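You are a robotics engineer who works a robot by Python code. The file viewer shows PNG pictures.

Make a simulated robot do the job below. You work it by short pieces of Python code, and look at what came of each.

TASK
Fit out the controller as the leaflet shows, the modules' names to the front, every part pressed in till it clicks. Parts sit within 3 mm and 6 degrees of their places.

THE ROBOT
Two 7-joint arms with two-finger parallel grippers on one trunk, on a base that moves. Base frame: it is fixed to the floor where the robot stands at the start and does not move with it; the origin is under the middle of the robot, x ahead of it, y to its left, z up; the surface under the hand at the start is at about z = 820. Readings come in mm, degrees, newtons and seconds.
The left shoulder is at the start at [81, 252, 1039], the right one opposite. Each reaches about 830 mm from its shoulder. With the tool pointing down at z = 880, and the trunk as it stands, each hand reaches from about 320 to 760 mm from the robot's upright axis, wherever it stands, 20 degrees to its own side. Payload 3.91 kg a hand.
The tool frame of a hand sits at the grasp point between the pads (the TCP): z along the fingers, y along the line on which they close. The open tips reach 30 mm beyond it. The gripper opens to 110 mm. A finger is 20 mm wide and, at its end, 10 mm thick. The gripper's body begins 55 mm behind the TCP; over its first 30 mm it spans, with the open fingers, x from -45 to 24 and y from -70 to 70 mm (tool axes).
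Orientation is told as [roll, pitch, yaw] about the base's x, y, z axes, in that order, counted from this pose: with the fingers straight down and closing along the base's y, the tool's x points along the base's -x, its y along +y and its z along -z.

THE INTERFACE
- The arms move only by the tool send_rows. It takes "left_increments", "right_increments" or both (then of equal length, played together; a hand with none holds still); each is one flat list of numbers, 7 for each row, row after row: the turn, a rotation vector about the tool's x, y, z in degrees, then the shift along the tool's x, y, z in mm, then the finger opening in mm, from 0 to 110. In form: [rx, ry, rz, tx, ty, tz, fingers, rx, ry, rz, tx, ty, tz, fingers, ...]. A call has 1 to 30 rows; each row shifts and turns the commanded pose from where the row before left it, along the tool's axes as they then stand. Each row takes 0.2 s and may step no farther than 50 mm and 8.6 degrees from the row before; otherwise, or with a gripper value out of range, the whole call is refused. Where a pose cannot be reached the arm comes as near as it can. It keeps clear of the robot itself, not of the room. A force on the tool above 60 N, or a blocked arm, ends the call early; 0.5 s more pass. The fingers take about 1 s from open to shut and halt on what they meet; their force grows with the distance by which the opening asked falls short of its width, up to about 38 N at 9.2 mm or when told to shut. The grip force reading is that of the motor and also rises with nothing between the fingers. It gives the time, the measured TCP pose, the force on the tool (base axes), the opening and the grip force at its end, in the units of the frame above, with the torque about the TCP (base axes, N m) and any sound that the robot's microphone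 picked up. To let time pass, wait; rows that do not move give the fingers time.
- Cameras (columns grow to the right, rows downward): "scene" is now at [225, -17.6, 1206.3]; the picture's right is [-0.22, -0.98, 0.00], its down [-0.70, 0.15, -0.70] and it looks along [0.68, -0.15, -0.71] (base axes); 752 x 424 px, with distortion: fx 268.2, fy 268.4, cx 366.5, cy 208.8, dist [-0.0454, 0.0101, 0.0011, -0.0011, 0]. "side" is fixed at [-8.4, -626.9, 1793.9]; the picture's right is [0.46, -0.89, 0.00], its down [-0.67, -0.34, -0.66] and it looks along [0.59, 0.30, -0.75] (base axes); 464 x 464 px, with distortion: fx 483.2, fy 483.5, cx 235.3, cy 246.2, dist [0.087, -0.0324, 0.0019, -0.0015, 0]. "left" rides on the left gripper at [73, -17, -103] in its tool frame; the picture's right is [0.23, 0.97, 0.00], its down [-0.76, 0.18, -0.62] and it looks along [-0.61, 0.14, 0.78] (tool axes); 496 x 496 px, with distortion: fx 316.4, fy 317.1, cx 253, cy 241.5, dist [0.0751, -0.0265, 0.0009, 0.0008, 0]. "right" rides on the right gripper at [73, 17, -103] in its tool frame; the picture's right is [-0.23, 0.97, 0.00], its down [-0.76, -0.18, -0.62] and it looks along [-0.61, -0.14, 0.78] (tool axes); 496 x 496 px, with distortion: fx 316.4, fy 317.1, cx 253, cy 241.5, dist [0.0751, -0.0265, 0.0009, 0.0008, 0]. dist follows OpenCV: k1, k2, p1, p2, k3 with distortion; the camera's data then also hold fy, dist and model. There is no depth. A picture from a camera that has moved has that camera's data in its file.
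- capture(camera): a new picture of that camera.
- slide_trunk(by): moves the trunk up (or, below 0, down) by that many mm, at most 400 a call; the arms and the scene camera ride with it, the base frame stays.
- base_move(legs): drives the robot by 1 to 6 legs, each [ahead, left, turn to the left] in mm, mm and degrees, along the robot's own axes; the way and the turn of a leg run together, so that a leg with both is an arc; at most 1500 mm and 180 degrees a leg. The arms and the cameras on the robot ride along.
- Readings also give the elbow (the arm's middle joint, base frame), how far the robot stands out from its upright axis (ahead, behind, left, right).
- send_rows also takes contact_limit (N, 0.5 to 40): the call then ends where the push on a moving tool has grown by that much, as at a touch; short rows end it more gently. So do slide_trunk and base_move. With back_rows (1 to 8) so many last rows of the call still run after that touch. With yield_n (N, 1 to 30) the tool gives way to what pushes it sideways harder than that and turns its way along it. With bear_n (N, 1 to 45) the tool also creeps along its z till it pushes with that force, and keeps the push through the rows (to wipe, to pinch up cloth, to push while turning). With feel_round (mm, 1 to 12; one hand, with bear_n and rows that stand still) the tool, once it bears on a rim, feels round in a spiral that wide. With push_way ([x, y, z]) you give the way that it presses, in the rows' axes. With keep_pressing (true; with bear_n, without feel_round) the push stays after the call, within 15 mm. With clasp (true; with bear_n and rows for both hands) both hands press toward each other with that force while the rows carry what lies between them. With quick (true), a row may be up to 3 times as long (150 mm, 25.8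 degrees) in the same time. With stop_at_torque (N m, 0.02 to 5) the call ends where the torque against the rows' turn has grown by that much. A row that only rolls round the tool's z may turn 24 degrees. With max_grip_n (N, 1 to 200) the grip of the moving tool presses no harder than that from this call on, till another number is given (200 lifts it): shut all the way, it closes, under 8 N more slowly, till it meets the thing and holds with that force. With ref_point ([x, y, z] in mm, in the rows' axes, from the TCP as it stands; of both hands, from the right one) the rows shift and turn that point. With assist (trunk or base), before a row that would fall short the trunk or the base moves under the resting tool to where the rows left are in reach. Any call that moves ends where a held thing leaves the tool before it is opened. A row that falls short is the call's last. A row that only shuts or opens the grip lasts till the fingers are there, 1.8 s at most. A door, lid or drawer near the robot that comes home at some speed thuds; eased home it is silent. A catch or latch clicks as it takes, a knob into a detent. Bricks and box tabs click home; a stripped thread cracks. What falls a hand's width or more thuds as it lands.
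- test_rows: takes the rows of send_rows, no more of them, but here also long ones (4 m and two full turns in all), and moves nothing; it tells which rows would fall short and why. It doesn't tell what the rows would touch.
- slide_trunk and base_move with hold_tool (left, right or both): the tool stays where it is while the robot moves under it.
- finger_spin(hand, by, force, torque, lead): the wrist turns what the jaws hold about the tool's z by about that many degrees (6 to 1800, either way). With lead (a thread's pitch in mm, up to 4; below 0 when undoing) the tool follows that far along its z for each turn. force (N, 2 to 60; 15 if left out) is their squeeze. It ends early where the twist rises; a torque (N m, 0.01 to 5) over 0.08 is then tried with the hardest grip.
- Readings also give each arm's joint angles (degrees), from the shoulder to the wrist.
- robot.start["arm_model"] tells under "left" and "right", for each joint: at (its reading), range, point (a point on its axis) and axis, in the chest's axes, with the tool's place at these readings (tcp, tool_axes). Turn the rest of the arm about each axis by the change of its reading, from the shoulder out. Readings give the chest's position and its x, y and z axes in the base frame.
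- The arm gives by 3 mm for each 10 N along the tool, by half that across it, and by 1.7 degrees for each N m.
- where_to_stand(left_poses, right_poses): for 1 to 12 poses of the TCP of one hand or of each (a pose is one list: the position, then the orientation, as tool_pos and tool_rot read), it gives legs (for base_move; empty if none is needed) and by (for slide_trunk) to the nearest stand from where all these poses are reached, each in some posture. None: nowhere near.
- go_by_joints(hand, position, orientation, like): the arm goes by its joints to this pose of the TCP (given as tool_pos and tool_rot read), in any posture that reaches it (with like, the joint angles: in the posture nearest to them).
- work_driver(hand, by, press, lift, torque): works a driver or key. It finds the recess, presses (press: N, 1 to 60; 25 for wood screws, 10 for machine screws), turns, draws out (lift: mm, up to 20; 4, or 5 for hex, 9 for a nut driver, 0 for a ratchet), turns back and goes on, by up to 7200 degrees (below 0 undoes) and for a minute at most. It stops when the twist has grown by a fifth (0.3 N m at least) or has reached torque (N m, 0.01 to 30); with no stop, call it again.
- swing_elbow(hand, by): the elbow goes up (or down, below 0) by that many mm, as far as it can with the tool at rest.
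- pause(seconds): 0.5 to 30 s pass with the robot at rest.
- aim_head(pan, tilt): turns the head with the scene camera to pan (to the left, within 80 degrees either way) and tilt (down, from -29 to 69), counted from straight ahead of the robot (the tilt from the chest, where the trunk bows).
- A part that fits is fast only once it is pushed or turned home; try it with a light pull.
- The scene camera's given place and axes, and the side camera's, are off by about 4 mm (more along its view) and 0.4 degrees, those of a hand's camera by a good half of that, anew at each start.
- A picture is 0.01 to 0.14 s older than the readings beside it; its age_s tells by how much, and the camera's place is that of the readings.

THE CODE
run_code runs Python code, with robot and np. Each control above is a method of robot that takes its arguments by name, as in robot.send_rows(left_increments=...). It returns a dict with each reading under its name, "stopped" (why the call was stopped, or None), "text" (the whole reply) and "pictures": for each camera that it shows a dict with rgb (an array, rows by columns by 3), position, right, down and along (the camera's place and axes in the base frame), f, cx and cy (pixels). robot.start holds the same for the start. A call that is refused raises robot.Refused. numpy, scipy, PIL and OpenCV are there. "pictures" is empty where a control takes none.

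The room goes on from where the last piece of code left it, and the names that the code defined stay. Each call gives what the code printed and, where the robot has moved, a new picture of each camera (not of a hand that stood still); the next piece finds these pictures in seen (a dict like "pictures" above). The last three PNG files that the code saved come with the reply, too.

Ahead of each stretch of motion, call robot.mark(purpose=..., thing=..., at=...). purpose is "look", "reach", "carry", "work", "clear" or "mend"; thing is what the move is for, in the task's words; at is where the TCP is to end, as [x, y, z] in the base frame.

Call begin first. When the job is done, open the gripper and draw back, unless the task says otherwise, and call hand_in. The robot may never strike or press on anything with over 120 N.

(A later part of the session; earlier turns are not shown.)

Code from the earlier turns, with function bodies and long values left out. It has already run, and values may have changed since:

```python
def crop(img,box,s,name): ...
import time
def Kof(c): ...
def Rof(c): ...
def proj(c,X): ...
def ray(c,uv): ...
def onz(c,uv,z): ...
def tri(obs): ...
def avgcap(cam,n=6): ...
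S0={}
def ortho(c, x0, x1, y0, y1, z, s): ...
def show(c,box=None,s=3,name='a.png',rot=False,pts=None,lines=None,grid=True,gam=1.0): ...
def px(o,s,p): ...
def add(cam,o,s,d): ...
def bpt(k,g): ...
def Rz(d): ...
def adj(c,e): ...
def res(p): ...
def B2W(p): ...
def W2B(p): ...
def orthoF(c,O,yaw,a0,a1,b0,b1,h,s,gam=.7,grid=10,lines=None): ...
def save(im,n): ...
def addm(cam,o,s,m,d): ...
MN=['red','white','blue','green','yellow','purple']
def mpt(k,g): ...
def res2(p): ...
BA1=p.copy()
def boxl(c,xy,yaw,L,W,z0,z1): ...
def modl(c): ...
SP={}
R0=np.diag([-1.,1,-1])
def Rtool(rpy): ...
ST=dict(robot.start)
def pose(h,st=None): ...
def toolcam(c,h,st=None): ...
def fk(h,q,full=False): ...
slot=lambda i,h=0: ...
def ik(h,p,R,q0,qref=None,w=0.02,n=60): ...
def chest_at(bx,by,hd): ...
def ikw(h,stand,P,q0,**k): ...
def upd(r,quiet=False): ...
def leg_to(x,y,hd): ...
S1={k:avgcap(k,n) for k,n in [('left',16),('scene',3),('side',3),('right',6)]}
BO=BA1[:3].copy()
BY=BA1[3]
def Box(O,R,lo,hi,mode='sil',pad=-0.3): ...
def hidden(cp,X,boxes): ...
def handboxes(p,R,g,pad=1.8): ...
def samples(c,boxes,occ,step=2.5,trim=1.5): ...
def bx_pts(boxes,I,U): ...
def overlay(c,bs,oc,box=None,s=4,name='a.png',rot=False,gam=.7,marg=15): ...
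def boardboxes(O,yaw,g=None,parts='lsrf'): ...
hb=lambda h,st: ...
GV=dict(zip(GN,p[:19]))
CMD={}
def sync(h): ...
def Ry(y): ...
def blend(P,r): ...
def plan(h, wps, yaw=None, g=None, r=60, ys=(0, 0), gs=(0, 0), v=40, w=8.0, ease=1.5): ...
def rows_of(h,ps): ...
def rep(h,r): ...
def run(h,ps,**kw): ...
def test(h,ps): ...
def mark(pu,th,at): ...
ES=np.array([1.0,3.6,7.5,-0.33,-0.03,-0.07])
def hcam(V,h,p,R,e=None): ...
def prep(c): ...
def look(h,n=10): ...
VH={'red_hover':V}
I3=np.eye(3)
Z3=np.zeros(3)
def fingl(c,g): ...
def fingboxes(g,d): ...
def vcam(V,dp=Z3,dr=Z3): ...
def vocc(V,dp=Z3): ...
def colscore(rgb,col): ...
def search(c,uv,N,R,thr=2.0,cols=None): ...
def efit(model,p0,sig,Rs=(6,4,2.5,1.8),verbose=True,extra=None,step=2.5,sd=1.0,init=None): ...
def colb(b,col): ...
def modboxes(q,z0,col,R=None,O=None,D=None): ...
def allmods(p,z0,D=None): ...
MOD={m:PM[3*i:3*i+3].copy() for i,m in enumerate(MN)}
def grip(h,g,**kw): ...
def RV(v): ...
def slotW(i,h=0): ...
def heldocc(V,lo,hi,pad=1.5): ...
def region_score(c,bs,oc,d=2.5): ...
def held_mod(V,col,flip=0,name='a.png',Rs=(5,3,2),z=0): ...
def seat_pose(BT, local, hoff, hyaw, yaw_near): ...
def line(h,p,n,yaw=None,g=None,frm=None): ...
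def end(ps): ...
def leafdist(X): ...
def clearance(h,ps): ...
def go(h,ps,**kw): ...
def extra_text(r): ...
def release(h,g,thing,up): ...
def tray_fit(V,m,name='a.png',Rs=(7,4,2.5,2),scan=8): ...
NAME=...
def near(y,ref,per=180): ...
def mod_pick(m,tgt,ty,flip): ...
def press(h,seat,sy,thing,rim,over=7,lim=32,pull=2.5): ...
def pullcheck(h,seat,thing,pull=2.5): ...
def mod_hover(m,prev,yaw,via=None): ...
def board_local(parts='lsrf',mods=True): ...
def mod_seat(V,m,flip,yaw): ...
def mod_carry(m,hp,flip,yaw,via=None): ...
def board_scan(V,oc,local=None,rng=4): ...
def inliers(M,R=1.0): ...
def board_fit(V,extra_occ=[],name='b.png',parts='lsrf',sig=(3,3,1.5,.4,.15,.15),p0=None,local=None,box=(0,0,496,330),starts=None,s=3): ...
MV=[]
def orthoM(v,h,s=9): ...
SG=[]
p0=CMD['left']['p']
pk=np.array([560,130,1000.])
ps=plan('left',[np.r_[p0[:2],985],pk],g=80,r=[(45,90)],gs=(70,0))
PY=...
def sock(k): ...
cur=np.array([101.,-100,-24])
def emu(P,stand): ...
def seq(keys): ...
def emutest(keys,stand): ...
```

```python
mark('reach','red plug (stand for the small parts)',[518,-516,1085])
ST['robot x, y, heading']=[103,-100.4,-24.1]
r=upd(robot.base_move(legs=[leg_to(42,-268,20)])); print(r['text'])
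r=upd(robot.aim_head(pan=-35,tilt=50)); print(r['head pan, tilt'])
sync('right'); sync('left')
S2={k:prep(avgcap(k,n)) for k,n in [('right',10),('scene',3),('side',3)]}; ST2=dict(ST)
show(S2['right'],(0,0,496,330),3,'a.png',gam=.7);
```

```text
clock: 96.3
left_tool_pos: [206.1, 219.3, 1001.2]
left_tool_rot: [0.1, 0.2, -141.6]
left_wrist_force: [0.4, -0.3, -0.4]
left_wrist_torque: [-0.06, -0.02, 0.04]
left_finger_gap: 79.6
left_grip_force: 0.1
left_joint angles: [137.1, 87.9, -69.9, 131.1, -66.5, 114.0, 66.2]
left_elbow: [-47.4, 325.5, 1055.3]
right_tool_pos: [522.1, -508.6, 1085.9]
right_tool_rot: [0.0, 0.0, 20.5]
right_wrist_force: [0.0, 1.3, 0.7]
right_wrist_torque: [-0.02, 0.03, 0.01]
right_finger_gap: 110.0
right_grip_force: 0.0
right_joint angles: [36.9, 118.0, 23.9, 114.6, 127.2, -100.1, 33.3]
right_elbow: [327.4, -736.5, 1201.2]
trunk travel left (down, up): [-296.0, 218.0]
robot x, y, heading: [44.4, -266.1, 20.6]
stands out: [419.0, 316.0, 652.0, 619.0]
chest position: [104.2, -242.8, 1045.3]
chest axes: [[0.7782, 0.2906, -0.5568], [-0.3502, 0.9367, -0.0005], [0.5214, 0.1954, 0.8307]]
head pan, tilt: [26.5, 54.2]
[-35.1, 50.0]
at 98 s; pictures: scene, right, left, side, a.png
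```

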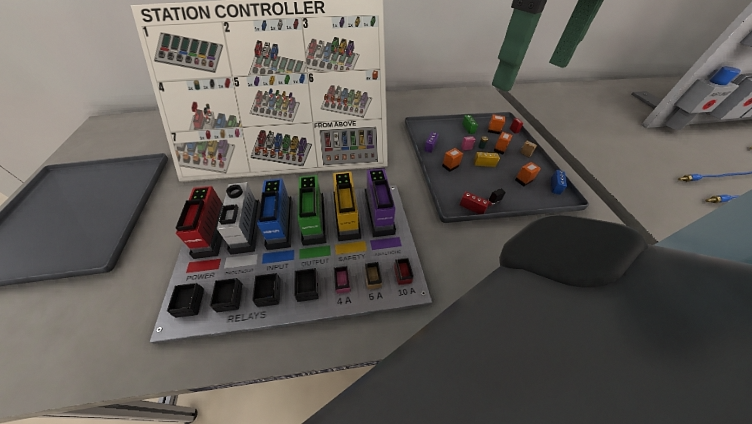

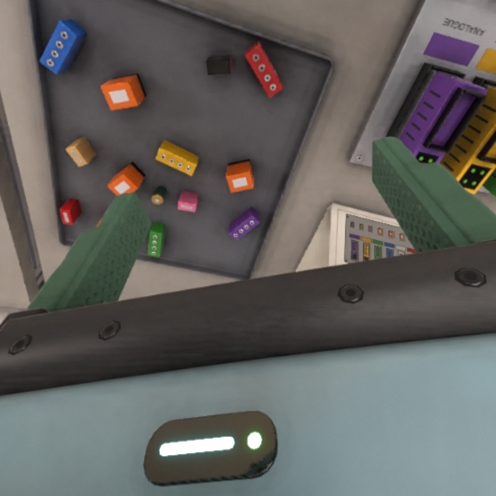

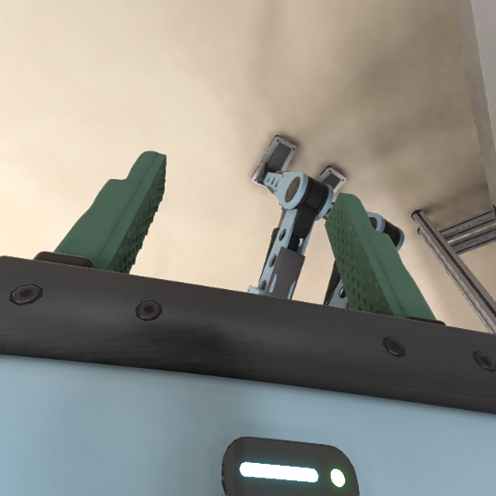

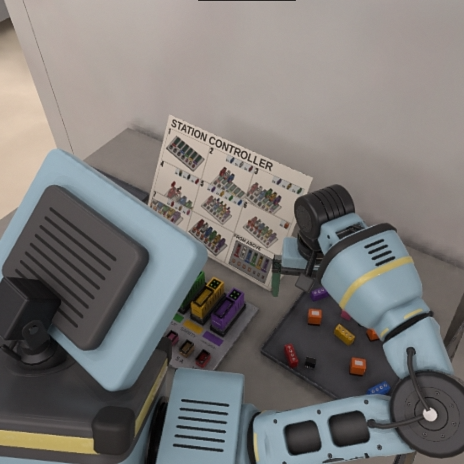

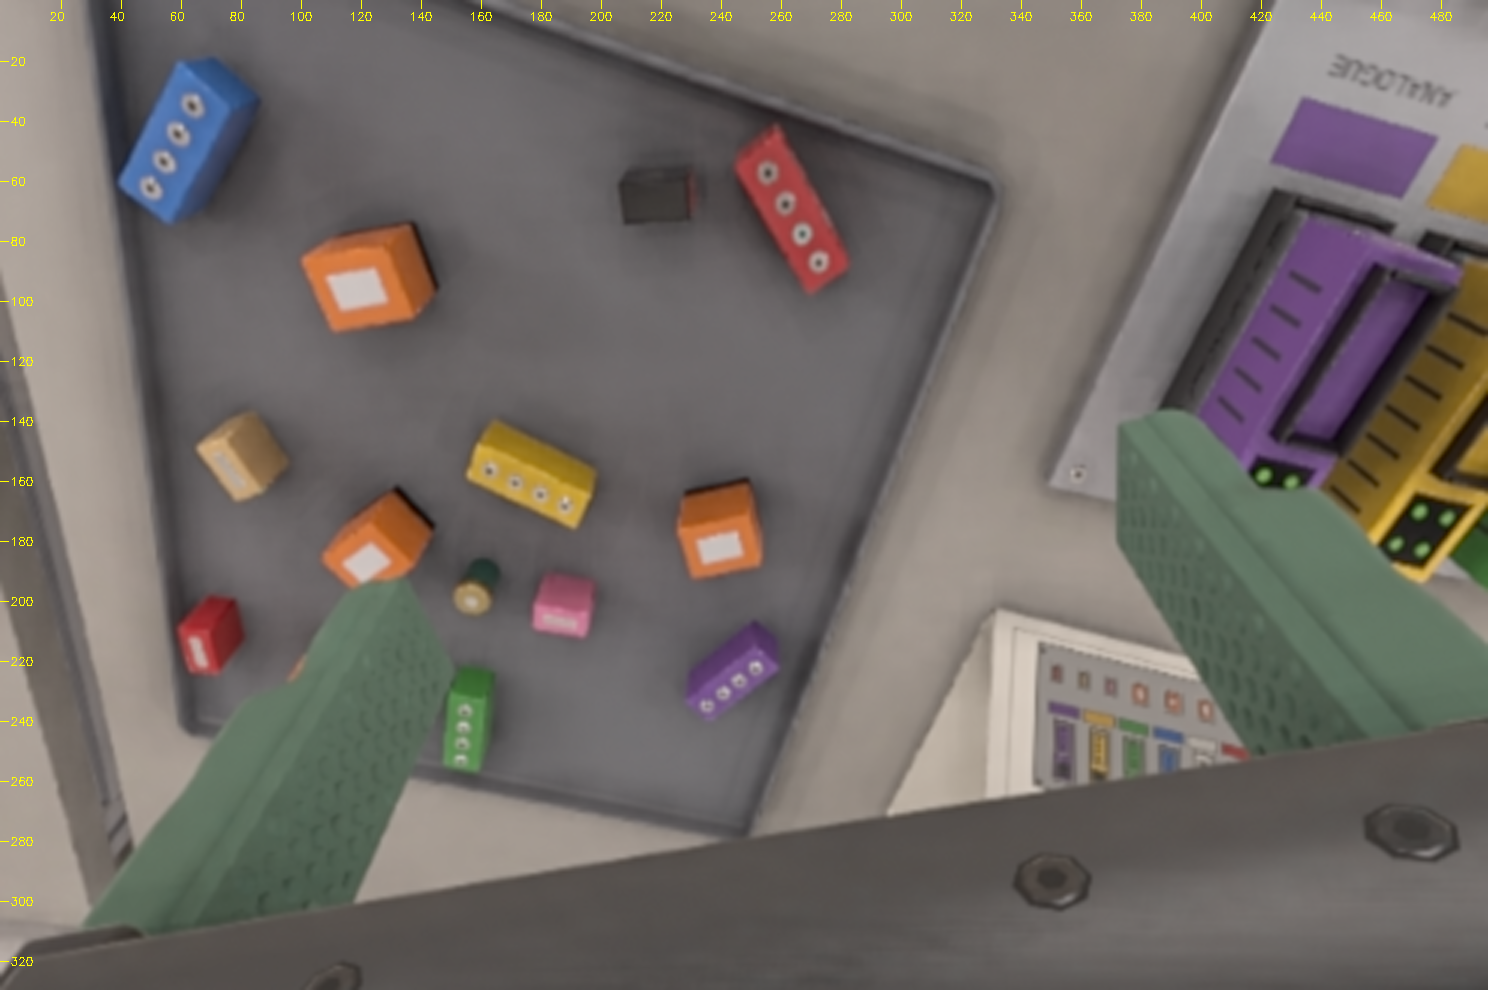

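```python
TY=lambda k:'plug' if k.startswith('p_') else 'fuse' if k.startswith('f_') else 'relay' if k[0]=='r' else k
PC=lambda k:k[2:] if k[1]=='_' else 'orange' if k[0]=='r' else 'black'
DIM=dict(plug=[44,16,24],relay=[29,22,36],fuse=[22,12,27],chip=[21,12,28],batt=[14,14,23]); RB=[6.]
def partboxes(k,O,R,D=None,mode='sil'):
    L,W,H=(D or DIM)[TY(k)]
    if k=='batt': return [Box(O,R,[-6,-6,0],[6,6,H],'occ',1.5)]
    if TY(k)=='relay': return [colb(Box(O,R,[-L/2,-W/2,RB[0]],[L/2,W/2,H],mode,-.15),'orange'),Box(O,R,[-L/2,-W/2,0],[L/2,W/2,RB[0]-.3],'occ',-.15)]
    return [colb(Box(O,R,[-L/2,-W/2,0],[L/2,W/2,H],mode,-.15),PC(k))]
PK=[k for k in PY if k!='batt']; TT=['plug','relay','fuse','chip']
VR=S2['right']; VR.update(cmd=dict(CMD['right']),h='right',gap=110)
prep(S0['side']); prep(S1['side'])
def mdl(p):
    D={t:p[39+3*i:42+3*i] for i,t in enumerate(TT)}; D['batt']=DIM['batt']; z0=p[51]; RB[0]=p[52]
    bs=sum([partboxes(k,np.r_[p[3*i:3*i+2],z0],Rz(p[3*i+2]),D) for i,k in enumerate(PK)],[])+partboxes('batt',np.r_[SP['batt'][:2],z0],I3)
    bb=[dict(b,c=BO+Rz(BY)@b['c'],R=Rz(BY)) for b in BL]
    return [(vcam(VR,p[53:56]),bs+bb,vocc(VR,p[53:56])),(adj(S2['scene'],p[56:62]),bs+bb,[]),(adj(S1['scene'],p[62:68]),bs+bbe,[]),(adj(S0['side'],p[68:74]),bs,[])]
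BL=board_local(); bbe=boardboxes(BO,BY)
p0=np.r_[np.ravel([[SP[k][0],SP[k][1],PY[k]] for k in PK]),np.ravel([DIM[t] for t in TT]),823.3,6,0,0,0,ES,ES,BA1[29:35]]
t0=time.time()
p=efit(mdl,p0,[3,3,6]*13+[1.5,1.5,2.5]*4+[1,2]+[2,2,2]+[3,3,3,.3,.3,.3]*3,Rs=(5,3.5,2.5,1.5),step=3.5); print(time.time()-t0)
for i,k in enumerate(PK): print(k,p[3*i:3*i+3],efit.sd[3*i:3*i+3])
print(p[39:51].reshape(4,3),efit.sd[39:51],p[51:56],p[56:].reshape(3,6)); PF=p.copy()
M=mdl(p); overlay(*M[0],box=(20,0,340,290),s=4.6,name='a.png'); overlay(*M[1],box=(410,105,590,225),s=8,name='b.png');
```

```text
n 2264 of 2375 rms 0.27
12.262547254562378
p_red [ 510.41 -498.53   41.13] [0.29 0.35 0.74]
chip [ 510.9  -543.27  100.13] [0.39 0.56 2.07]
p_blue [ 518.02 -688.62  -37.35] [0.29 0.63 0.61]
p_green [ 740.63 -617.69   -7.89] [0.81 0.69 1.39]
p_yellow [ 613.34 -585.55   69.46] [0.39 0.52 1.03]
p_purple [ 696.65 -498.05  -39.22] [0.74 0.58 1.27]
rA [ 716.82 -672.9    55.25] [0.79 0.85 2.43]
rB [ 647.58 -645.6   -49.07] [0.54 0.63 1.3 ]
rC [ 622.91 -510.73  -69.86] [0.47 0.44 1.45]
rD [ 547.16 -635.27  -72.82] [0.31 0.57 1.01]
f_pink [ 670.56 -573.53   87.  ] [0.64 0.55 2.89]
f_tan [ 620.5  -693.58   24.99] [0.49 0.69 2.56]
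f_red [ 705.99 -723.61   -2.71] [0.66 0.76 2.44]
[[43.35 15.51 23.26]
 [27.44 21.53 35.13]
 [21.51 11.32 26.72]
 [20.63 10.99 28.15]] [0.34 0.25 0.45 0.4  0.29 0.57 0.41 0.54 0.61 0.78 0.59 0.97] [821.61   7.56  -2.36   0.18  -0.23] [[ 0.72  5.58  6.81 -0.22 -0.12 -0.06]
 [ 0.69  5.34  7.33 -0.24 -0.08 -0.07]
 [ 0.48  1.72 -0.72  0.28 -0.2  -0.43]]
at 98 s; pictures: a.png, b.png
```

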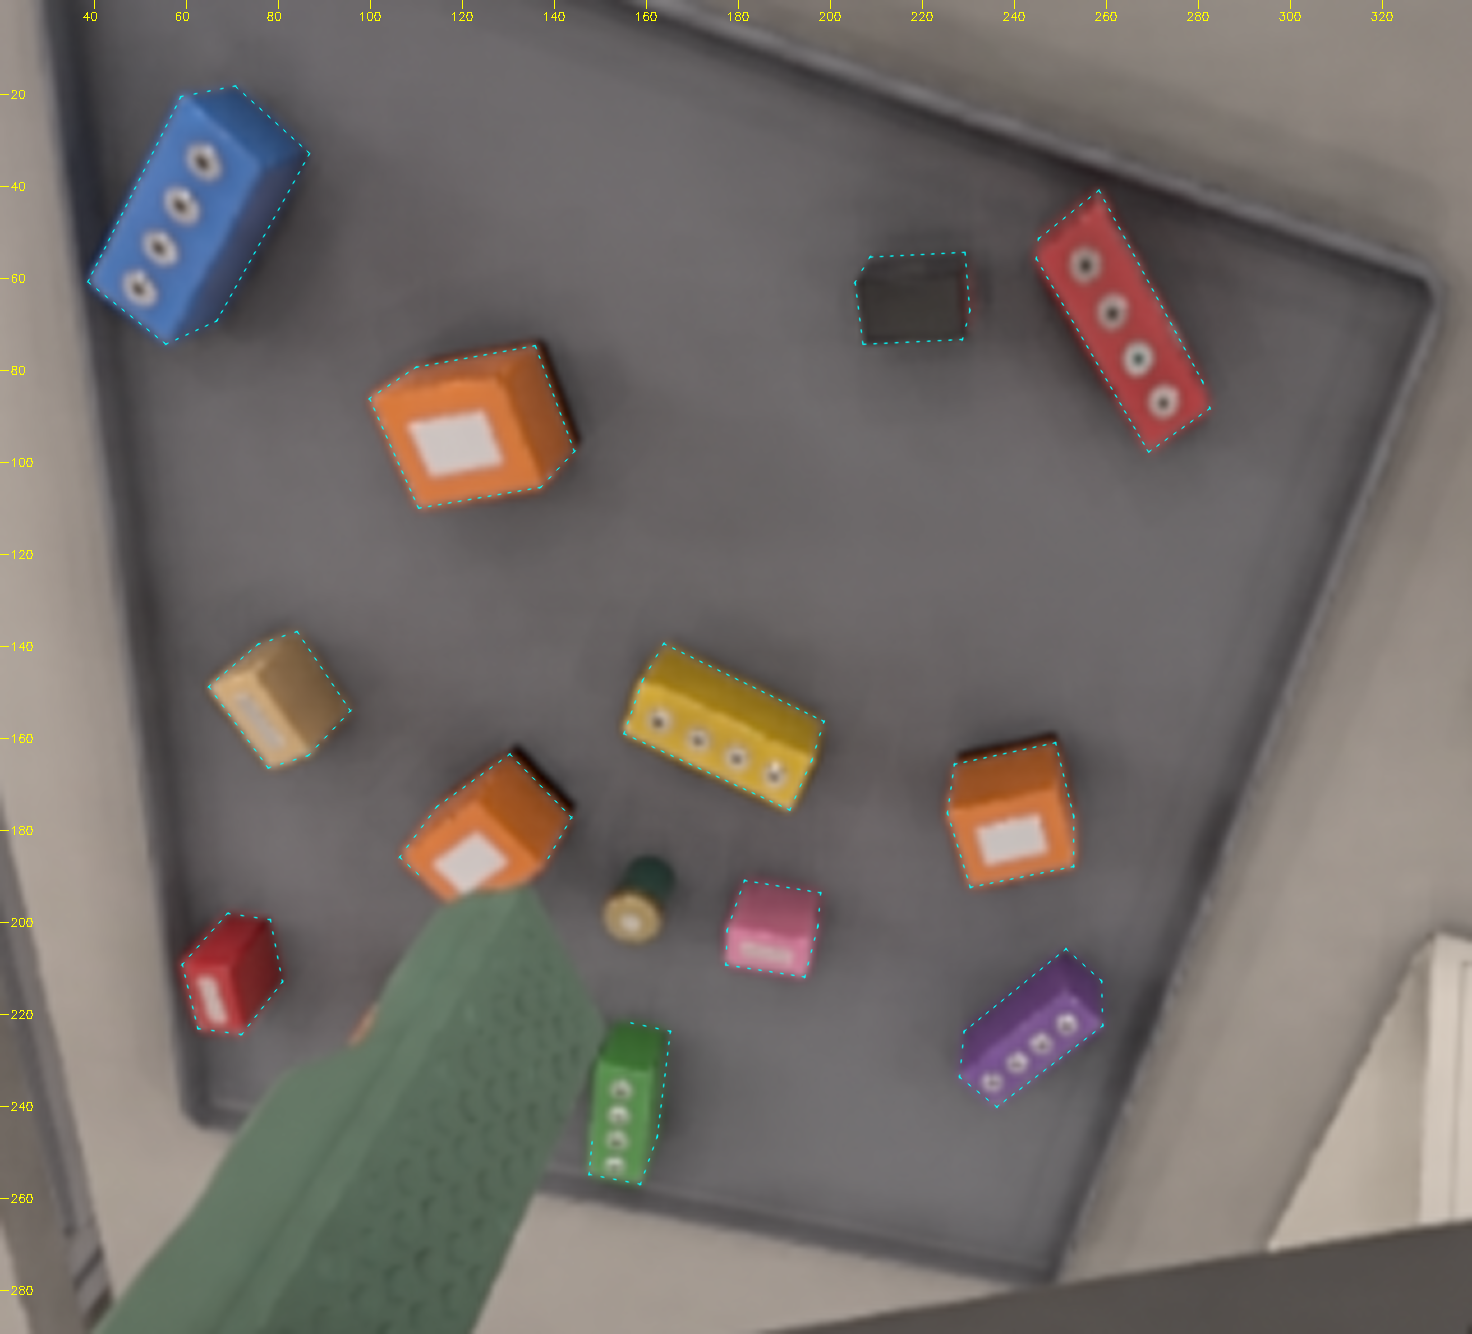

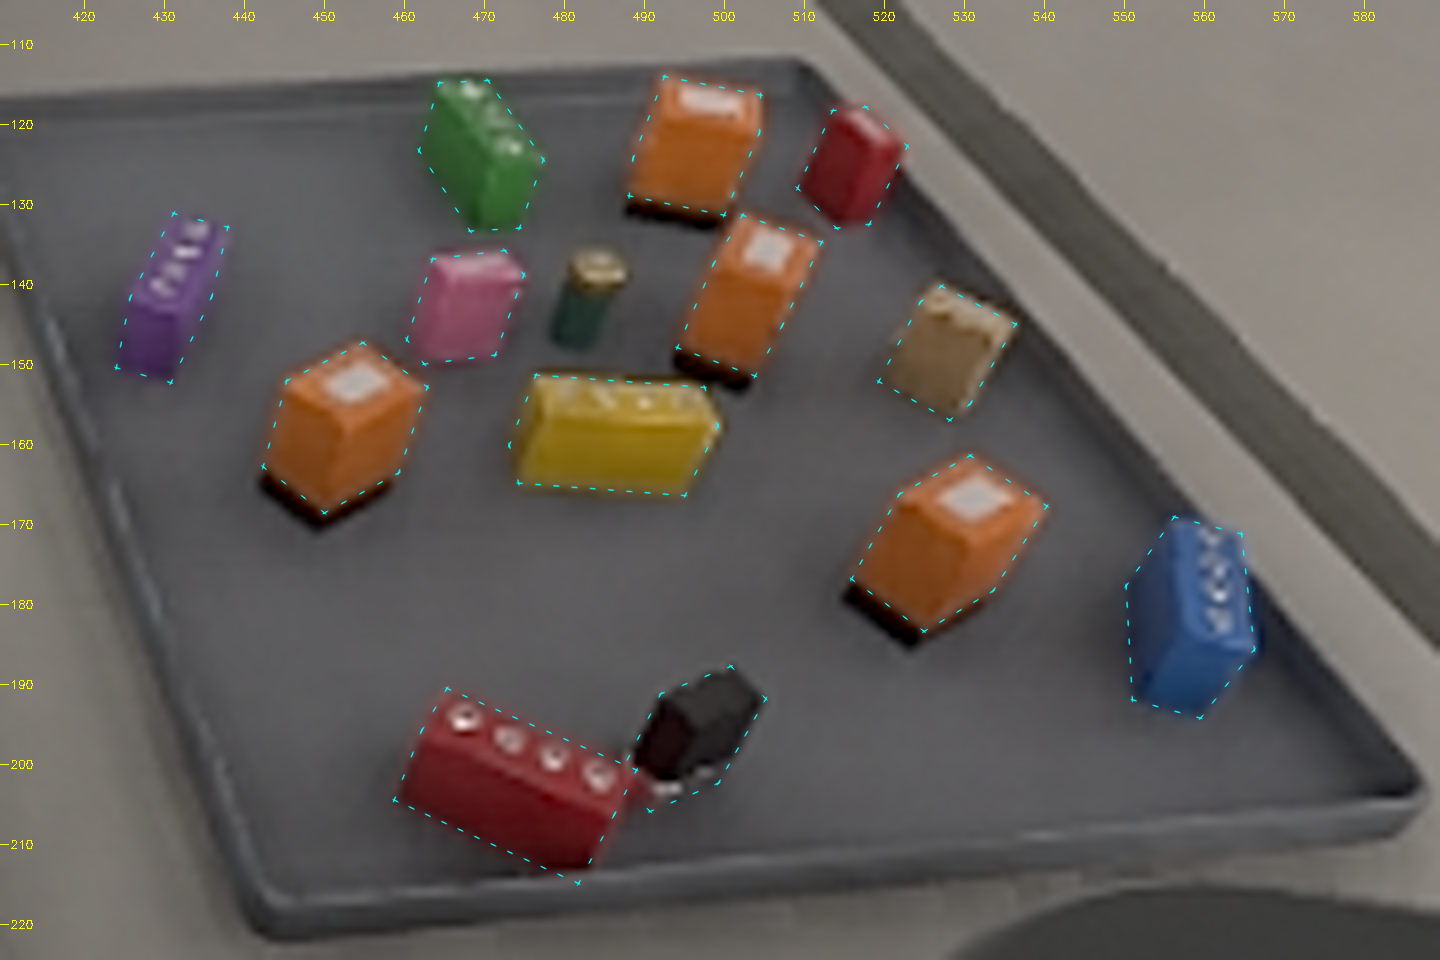

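```python
PP={k:PF[3*i:3*i+3].copy() for i,k in enumerate(PK)}; TZ=822.0
DIM=dict(plug=[43.7,15.8,23.7],relay=[27.7,21.8,35.6],fuse=[21.7,11.7,27.3],chip=[21.5,11.7,28.5],batt=[14,14,24]); RB[0]=7.8
M=mdl(PF); RB[0]=7.8
Xb,e=tri([(M[0][0],px((20,0),4.6,(632,918))),(M[1][0],px((410,105),8,(598,270))),(M[3][0],px((255,250),7,(753,478)))]); print(Xb,e); PP['batt']=np.r_[Xb[:2],0]
def rect(c,yaw,x0,x1,y0,y1):
    P=np.array([[x0,y0],[x1,y0],[x1,y1],[x0,y1],[x0,y0]],float); Q=np.concatenate([np.linspace(P[i],P[i+1],15) for i in range(4)])
    return Q@Rz(yaw)[:2,:2].T+np.array(c[:2])
from scipy.spatial.distance import cdist
def room(k,yaw,g,others):
    F=np.r_[rect(PP[k],yaw,-10,10,g/2,g/2+10),rect(PP[k],yaw,-10,10,-g/2-10,-g/2)]; out=[]
    for o in others:
        L,W,H=DIM[TY(o)]; out.append((round(cdist(F,rect(PP[o],PP[o][2],-L/2,L/2,-W/2,W/2)).min(),1),o))
    return min(out) if out else None
ORDER=['p_red','chip','batt','p_blue','p_green','p_yellow','p_purple','rD','rC','rB','rA','f_pink','f_tan','f_red']
for i,k in enumerate(ORDER):
    g=DIM[TY(k)][1]+14
    if k=='batt': print(k,[(y,room(k,y,g,ORDER[i+1:])) for y in range(-90,91,15)])
    else: print(k,room(k,PP[k][2],g,ORDER[i+1:]))
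CH2=(np.array(ST['chest position']),np.array(ST['chest axes']).T)
q0=np.array(ST['right_joint angles'])
for z in [935,965]:
  for seed in [[135,95,-85,128,95,-100,100],[110,100,-70,128,95,-90,100]]:
    P=np.r_[PP['p_red'][:2],z]; q,e=ik('right',CH2[1].T@(P-CH2[0]),CH2[1].T@Ry(41),seed,n=7); print(z,q.round(0),round(e,1),(CH2[0]+CH2[1]@fk('right',q)[2][3]).round(0))
    print([(CH2[0]+CH2[1]@fk('right',q0+(q-q0)*t)[0]).round(0).tolist() for t in np.linspace(0,1,6)])
```

```text
[ 667.08 -610.09  843.8 ] [array([0. , 0.1]), array([-0.1, -0.1]), array([-0. ,  0.2])]
p_red (np.float64(9.0), 'chip')
chip (np.float64(72.1), 'rD')
batt [(-90, (np.float64(7.9), 'rB')), (-75, (np.float64(2.1), 'rB')), (-60, (np.float64(1.9), 'rB')), (-45, (np.float64(1.8), 'f_pink')), (-30, (np.float64(0.4), 'f_pink')), (-15, (np.float64(0.6), 'f_pink')), (0, (np.float64(1.4), 'f_pink')), (15, (np.float64(0.3), 'f_pink')), (30, (np.float64(0.5), 'f_pink')), (45, (np.float64(6.3), 'f_pink')), (60, (np.float64(11.1), 'f_pink')), (75, (np.float64(12.6), 'rB')), (90, (np.float64(7.9), 'rB'))]
p_blue (np.float64(18.3), 'rD')
p_green (np.float64(18.4), 'rA')
p_yellow (np.float64(24.0), 'f_pink')
p_purple (np.float64(36.4), 'rC')
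rD (np.float64(53.8), 'rB')
rC (np.float64(53.1), 'f_pink')
rB (np.float64(13.3), 'f_tan')
rA (np.float64(27.1), 'f_red')
f_pink (np.float64(103.2), 'f_tan')
f_tan (np.float64(56.7), 'f_red')
f_red None
935 [ 136.   86.  -84.  132.  103. -103.   27.] 5.0 [ 372. -763. 1049.]
[[522.0, -509.0, 1084.0], [514.0, -558.0, 1051.0], [509.0, -573.0, 1009.0], [508.0, -558.0, 971.0], [509.0, -528.0, 946.0], [510.0, -499.0, 935.0]]
935 [ 116.   85.  -63.  132.  103. -105.   27.] 3.5 [ 374. -762. 1041.]
[[522.0, -509.0, 1084.0], [516.0, -551.0, 1052.0], [511.0, -566.0, 1013.0], [509.0, -556.0, 977.0], [510.0, -530.0, 950.0], [510.0, -499.0, 935.0]]
965 [ 139.   84.  -81.  130.  107. -107.   28.] 1.3 [ 379. -759. 1055.]
[[522.0, -509.0, 1084.0], [512.0, -558.0, 1056.0], [506.0, -572.0, 1019.0], [506.0, -557.0, 987.0], [508.0, -527.0, 969.0], [510.0, -499.0, 965.0]]
965 [ 119.   83.  -59.  130.  106. -110.   29.] 0.9 [ 383. -757. 1044.]
[[522.0, -509.0, 1084.0], [514.0, -551.0, 1057.0], [508.0, -565.0, 1024.0], [506.0, -555.0, 993.0], [508.0, -529.0, 973.0], [510.0, -499.0, 965.0]]
at 98 s; pictures: none, as the robot has not moved
```

```python
PN=dict(p_red='red plug',p_blue='blue plug',p_green='green plug',p_yellow='yellow plug',p_purple='purple plug',chip='memory chip',batt='battery',rA='relay',rB='relay',rC='relay',rD='relay',f_pink='4 A fuse (pink)',f_tan='5 A fuse (tan)',f_red='10 A fuse (red)')
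hv=np.r_[PP['p_red'][:2]+[1,0],925]
mark('reach',PN['p_red'],np.r_[hv[:2],864])
r=upd(robot.go_by_joints(hand='right',position=[float(x) for x in hv],orientation=[0,0,41.1],like=[132,86,-80,132,102,-102,27]))
CMD['right']=dict(p=hv.copy(),R=Ry(41.1),yaw=41.1,g=110.); rep('right',r); print(r['right_joint angles'],r['right_elbow'],r['chest position'])
V=look('right'); VH['p_red_hover']=V
TRAY=set(ORDER)
def part_fit(V,k,name='a.png',scan=6,s=4.5,dims=False):
    c=vcam(V); oc=vocc(V)
    oth=sum([[dict(b,mode='occ') for b in partboxes(o,np.r_[PP[o][:2],TZ],Rz(PP[o][2]))] for o in TRAY if o!=k],[])
    def mdl(p):
        D=dict(DIM); D[TY(k)]=np.array(DIM[TY(k)])+p[4:7]
        return [(c,partboxes(k,np.r_[PP[k][:2],TZ]+p[:3],Rz(PP[k][2]+p[3]),D),oc+oth)]
    G=[np.array([x,y,0,0,0,0,0.]) for x in np.arange(-scan,scan+.1,1.5) for y in np.arange(-scan,scan+.1,1.5)]
    sc=[region_score(*mdl(g)[0],d=2.5) for g in G]; g=G[int(np.argmax(sc))]
    p=efit(mdl,g,[4,4,1.0,3]+([.6,.6,1] if dims else [.01]*3),Rs=(5,3,2,1.5),step=2); print(k,'offset',p,'sd',efit.sd[:4])
    if name: overlay(*mdl(p)[0],s=s,name=name,marg=60)
    return np.r_[PP[k][:2],TZ]+p[:3],PP[k][2]+p[3]
base,ty=part_fit(V,'p_red',dims=True); print(base,ty)
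base,ty=part_fit(V,'p_red'); print(base,ty)
part_fit(V,'chip',name='b.png',dims=True)
```

```text
t 101.9 pos [510.5, -499.1, 924.1] rot [0.0, 0.3, 41.3] d [-0.9 -0.6 -0.9] F [0.5, -0.1, 0.1] T [-0.01, 0.01, -0.03] gap 110.0 0.1 stop None []
[117.1, 85.9, -67.1, 132.2, 100.8, -102.5, 26.7] [371.1, -759.9, 1044.2] [102.4, -243.1, 1048.5]
n 106 of 106 rms 0.27
p_red offset [ 2.74  0.75 -0.14 -0.01 -0.14 -0.26 -0.06] sd [0.37 0.21 0.94 0.34]
[ 513.16 -497.79  821.86] 41.11325471584618
n 106 of 106 rms 0.29
p_red offset [ 2.93  0.88 -0.76 -0.16 -0.   -0.   -0.  ] sd [0.28 0.17 0.69 0.33]
[ 513.34 -497.66  821.24] 40.9664938314033
n 58 of 72 rms 0.33
chip offset [ 2.83  0.96 -0.34  0.72 -0.76 -0.62 -0.45] sd [0.56 0.16 0.98 1.24]
at 102 s; pictures: scene, right, side, a.png, b.png
```

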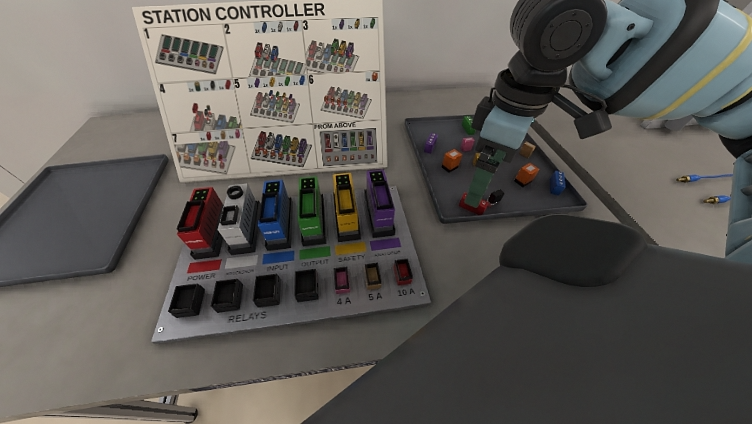

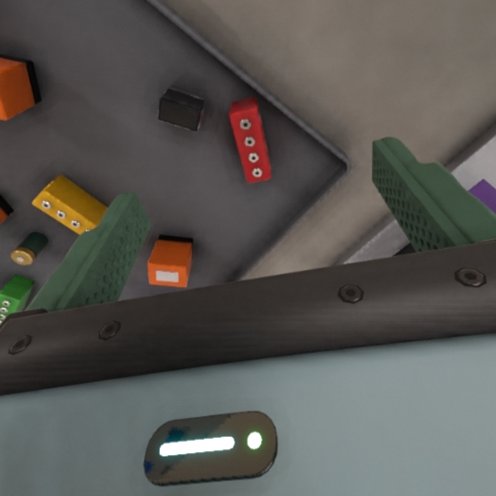

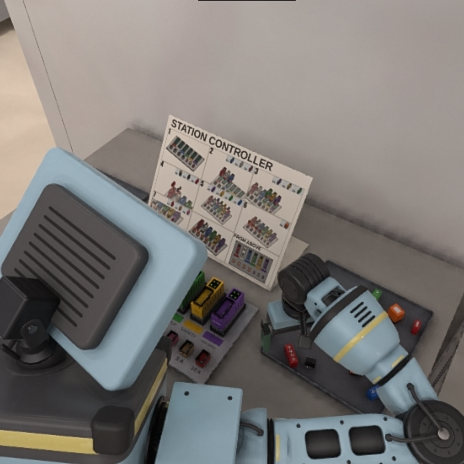

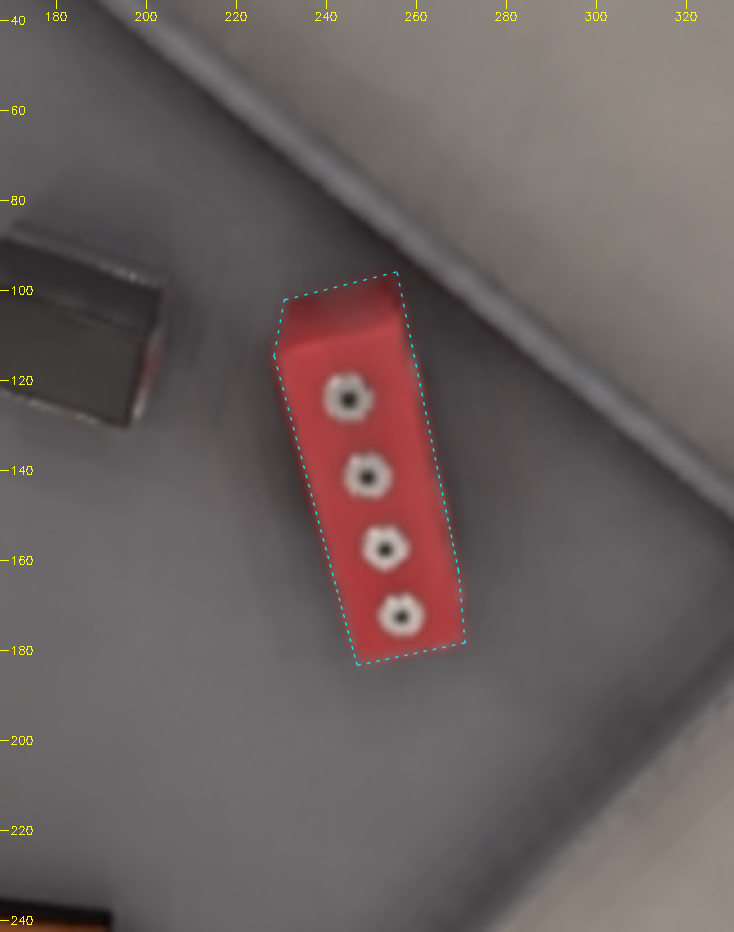

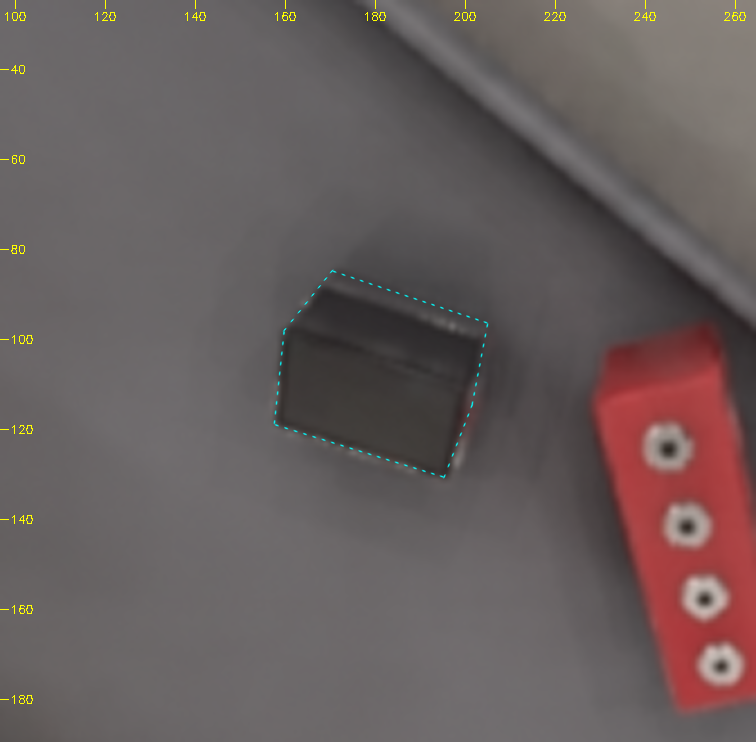

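```python
TIP=dict(plug=11.5,relay=17,fuse=13.5,chip=13.5,batt=11.5)   # finger tips above the part's bottom
def held_part(V,k,name='a.png',z=None,dims=False,sig=(3,.5,1,.3,1.0,.8),s=5):
    t=TY(k); H=DIM[t][2]; c=hcam(V,V['h'],Z3,R0); oc=handboxes(Z3,R0,V['gap']+1.8,.7); z=-30-TIP[t] if z is None else z
    def mdl(p):
        D=dict(DIM); D[t]=np.array(DIM[t])+p[6:9]; R=RV(p[3:6])
        return [(c,partboxes(k,p[:3]+[0,0,H*.7]-R@[0,0,H*.7],R,D),oc)]
    xs=np.arange(-10,10.1,.5); sc=[region_score(*mdl(np.r_[x,0,z,np.zeros(6)])[0]) for x in xs]; x=xs[np.argmax(sc)]
    p=efit(mdl,np.r_[x,0,z,np.zeros(6)],list(sig)+([.6,.6,1] if dims else [.01]*3),Rs=(4,2.5,1.8),step=2); print('held bottom centre, rot',p,'sd',efit.sd[:6])
    if name: overlay(*mdl(p)[0],s=s,name=name,marg=45)
    return p
tgt=np.r_[base[:2],821.6+30+TIP['plug']]
mark('reach',PN['p_red'],tgt)
ps=line('right',tgt+[0,0,36],5,yaw=ty,g=29); ps+=[(tgt+[0,0,d],Ry(ty),29,ty) for d in(20,6,0)]; ps+=[(tgt,Ry(ty),3,ty)]
r=run('right',ps); TRAY.discard('p_red')
V=look('right'); VH['p_red_held']=V; hp=held_part(V,'p_red',dims=True); hp=held_part(V,'p_red')
```

```text
t 104.3 pos [514.4, -498.0, 862.6] rot [0.3, -0.1, 41.2] d [ 1.1 -0.3 -0.5] F [-0.4, -0.5, -0.3] T [0.02, -0.02, -0.01] gap 15.1 38.0 stop None []
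n 72 of 72 rms 0.24
held bottom centre, rot [ -0.81   0.07 -41.87   0.05   0.38   0.37  -0.31  -0.2   -0.17] sd [0.47 0.15 0.88 0.29 0.86 0.33]
n 75 of 75 rms 0.25
held bottom centre, rot [ -0.39   0.01 -42.7   -0.02   0.45   0.37  -0.    -0.    -0.  ] sd [0.26 0.12 0.47 0.26 0.84 0.32]
at 104 s; pictures: scene, right, side, a.png
```

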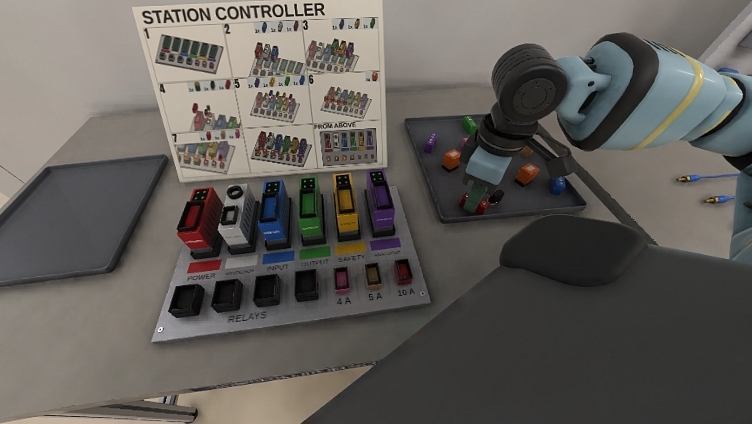

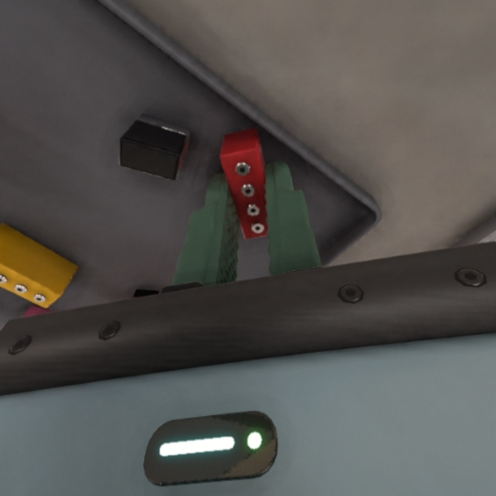

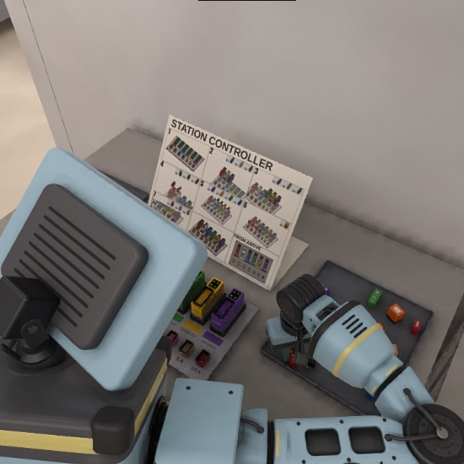

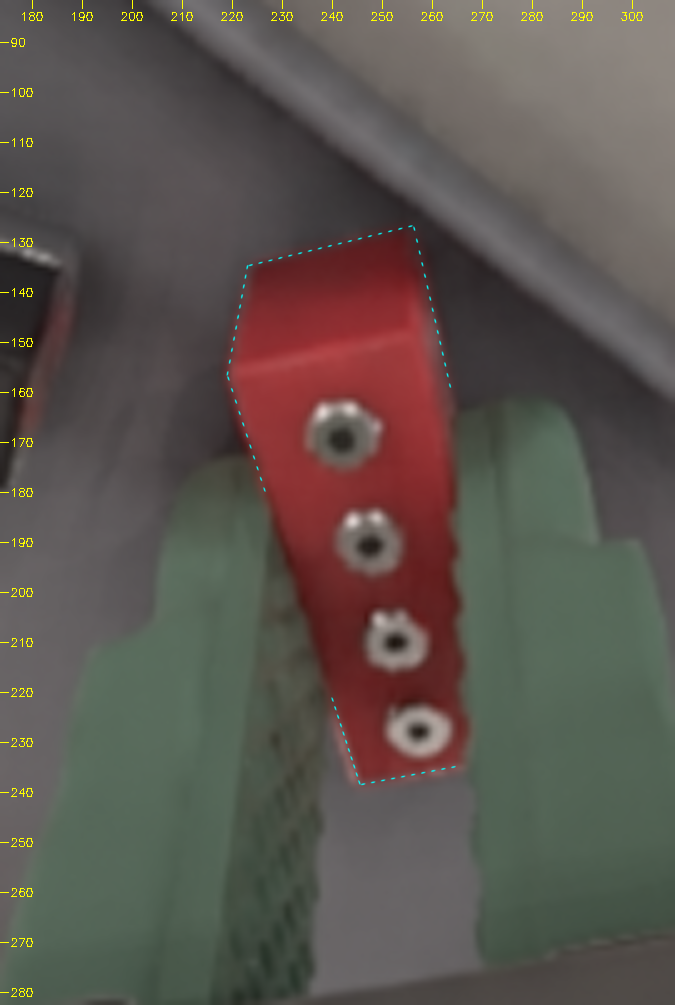

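```python
PLACED=[]  # (part, socket)
def board_local(parts='lsrf'):
    bs=boardboxes(Z3,0,parts=parts); k=0
    for b in bs:
        if b['mode']=='flat': b['col']=MN[k]; k+=1
        elif b['h'][1]>12: b['col']='black'
    for i,m in enumerate(MN):
        O=np.array([GV['sa'],(2.5-i)*56,1.0]); bs+=modboxes(None,None,m,R=I3,O=O)[:2]
        if m=='white':
            bs+=[colb(Box(O,I3,[-38.1,-9.5,60],[-9.9,9.5,68.6],'sil',-.15),'black'),Box(O,I3,[12,-10,60],[32,10,68],'occ',1.)]
        else:
            bs+=[colb(Box(O,I3,[-41.3,-11.3,60],[9.3,11.3,68.7],'sil',-.15),'black'),colb(Box(O,I3,[16,-11,60],[40.7,11,60.2],'flat'),'black')]
    for k,s in PLACED:
        bs+=[dict(b,mode='occ' if (b['mode']=='occ' or k in('chip',)) else 'sil nobot') for b in partboxes(k,sock(s),I3)]
    return bs
OFFB=np.array([1.5,0.5,0.])
def part_carry(k,s,hp,zt=975,rim=8.7,via=None,yaw=None):
    p0=CMD['right']['p']; yaw=BY if yaw is None else yaw; hv=B2W(sock(s)+[0,0,rim+10])+OFFB-Rz(yaw)@[hp[0],0,hp[2]]
    mark('carry',PN[k],hv-[0,0,rim+10])
    dz=zt-hv[2]
    ps=plan('right',[np.r_[p0[:2],zt]]+(via or [])+[np.r_[hv[:2],zt],hv],yaw=yaw,r=[(min(65,zt-p0[2]-42),70)]+[60]*len(via or [])+[(45,min(dz,22))],ys=(45,15))
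    r=go('right',ps); V=look('right'); VH[k+'_over']=V; return V
def part_seat(V,k,s,hp=None,zoom=(130,60,390,290)):
    if hp is None: hp=held_part(V,k)
    L,W,H=DIM[TY(k)]
    bp,BT=board_fit(V,heldocc(V,hp[:3]+[-L/2,-W/2,0],hp[:3]+[L/2,W/2,H]),p0=np.r_[OFFB,0,0,0])
    seat,sy=seat_pose(BT,sock(s),hp[:3],hp[5],V['cmd']['yaw']); print('seat',seat,sy,'from',CMD['right']['p'])
    return seat,sy,bp
V=part_carry('p_red','p_red',hp)
seat,sy,bp=part_seat(V,'p_red','p_red')
```

```text
16 rows; leaflet clearance 114 ; every row is in reach
t 107.9 pos [553.2, -50.6, 951.4] rot [0.2, 0.2, -6.3] d [-0.1 -1.2  2.5] F [0.4, -0.2, -0.1] T [0.0, -0.01, 0.01] gap 15.1 37.3 stop None []
[133.5, 4.4, -86.7, 71.1, 98.3, -96.8, 94.4]
n 42 of 68 rms 0.55
held bottom centre, rot [  2.08  -0.29 -40.89  -0.24   0.18   1.94   0.    -0.     0.  ] sd [0.51 0.18 0.67 0.29 0.94 0.39]
[(905, [1.0, 0.4, -0.2]), (905, [1.0, 0.4, -0.2]), (905, [1.0, 0.4, -0.2]), (905, [1.0, 0.4, -0.2]), (905, [1.0, 0.4, -0.2])]
n 1133 of 1173 rms 0.34
board offset [ 1.02  0.37 -0.24  0.02 -0.17 -0.42] sd [0.04 0.07 0.14 0.03 0.05 0.05]
seat [549.95 -48.75 928.13] -8.22105987107259 from [553.28 -49.43 948.9 ]
at 108 s; pictures: scene, right, side, a.png, b.png
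```

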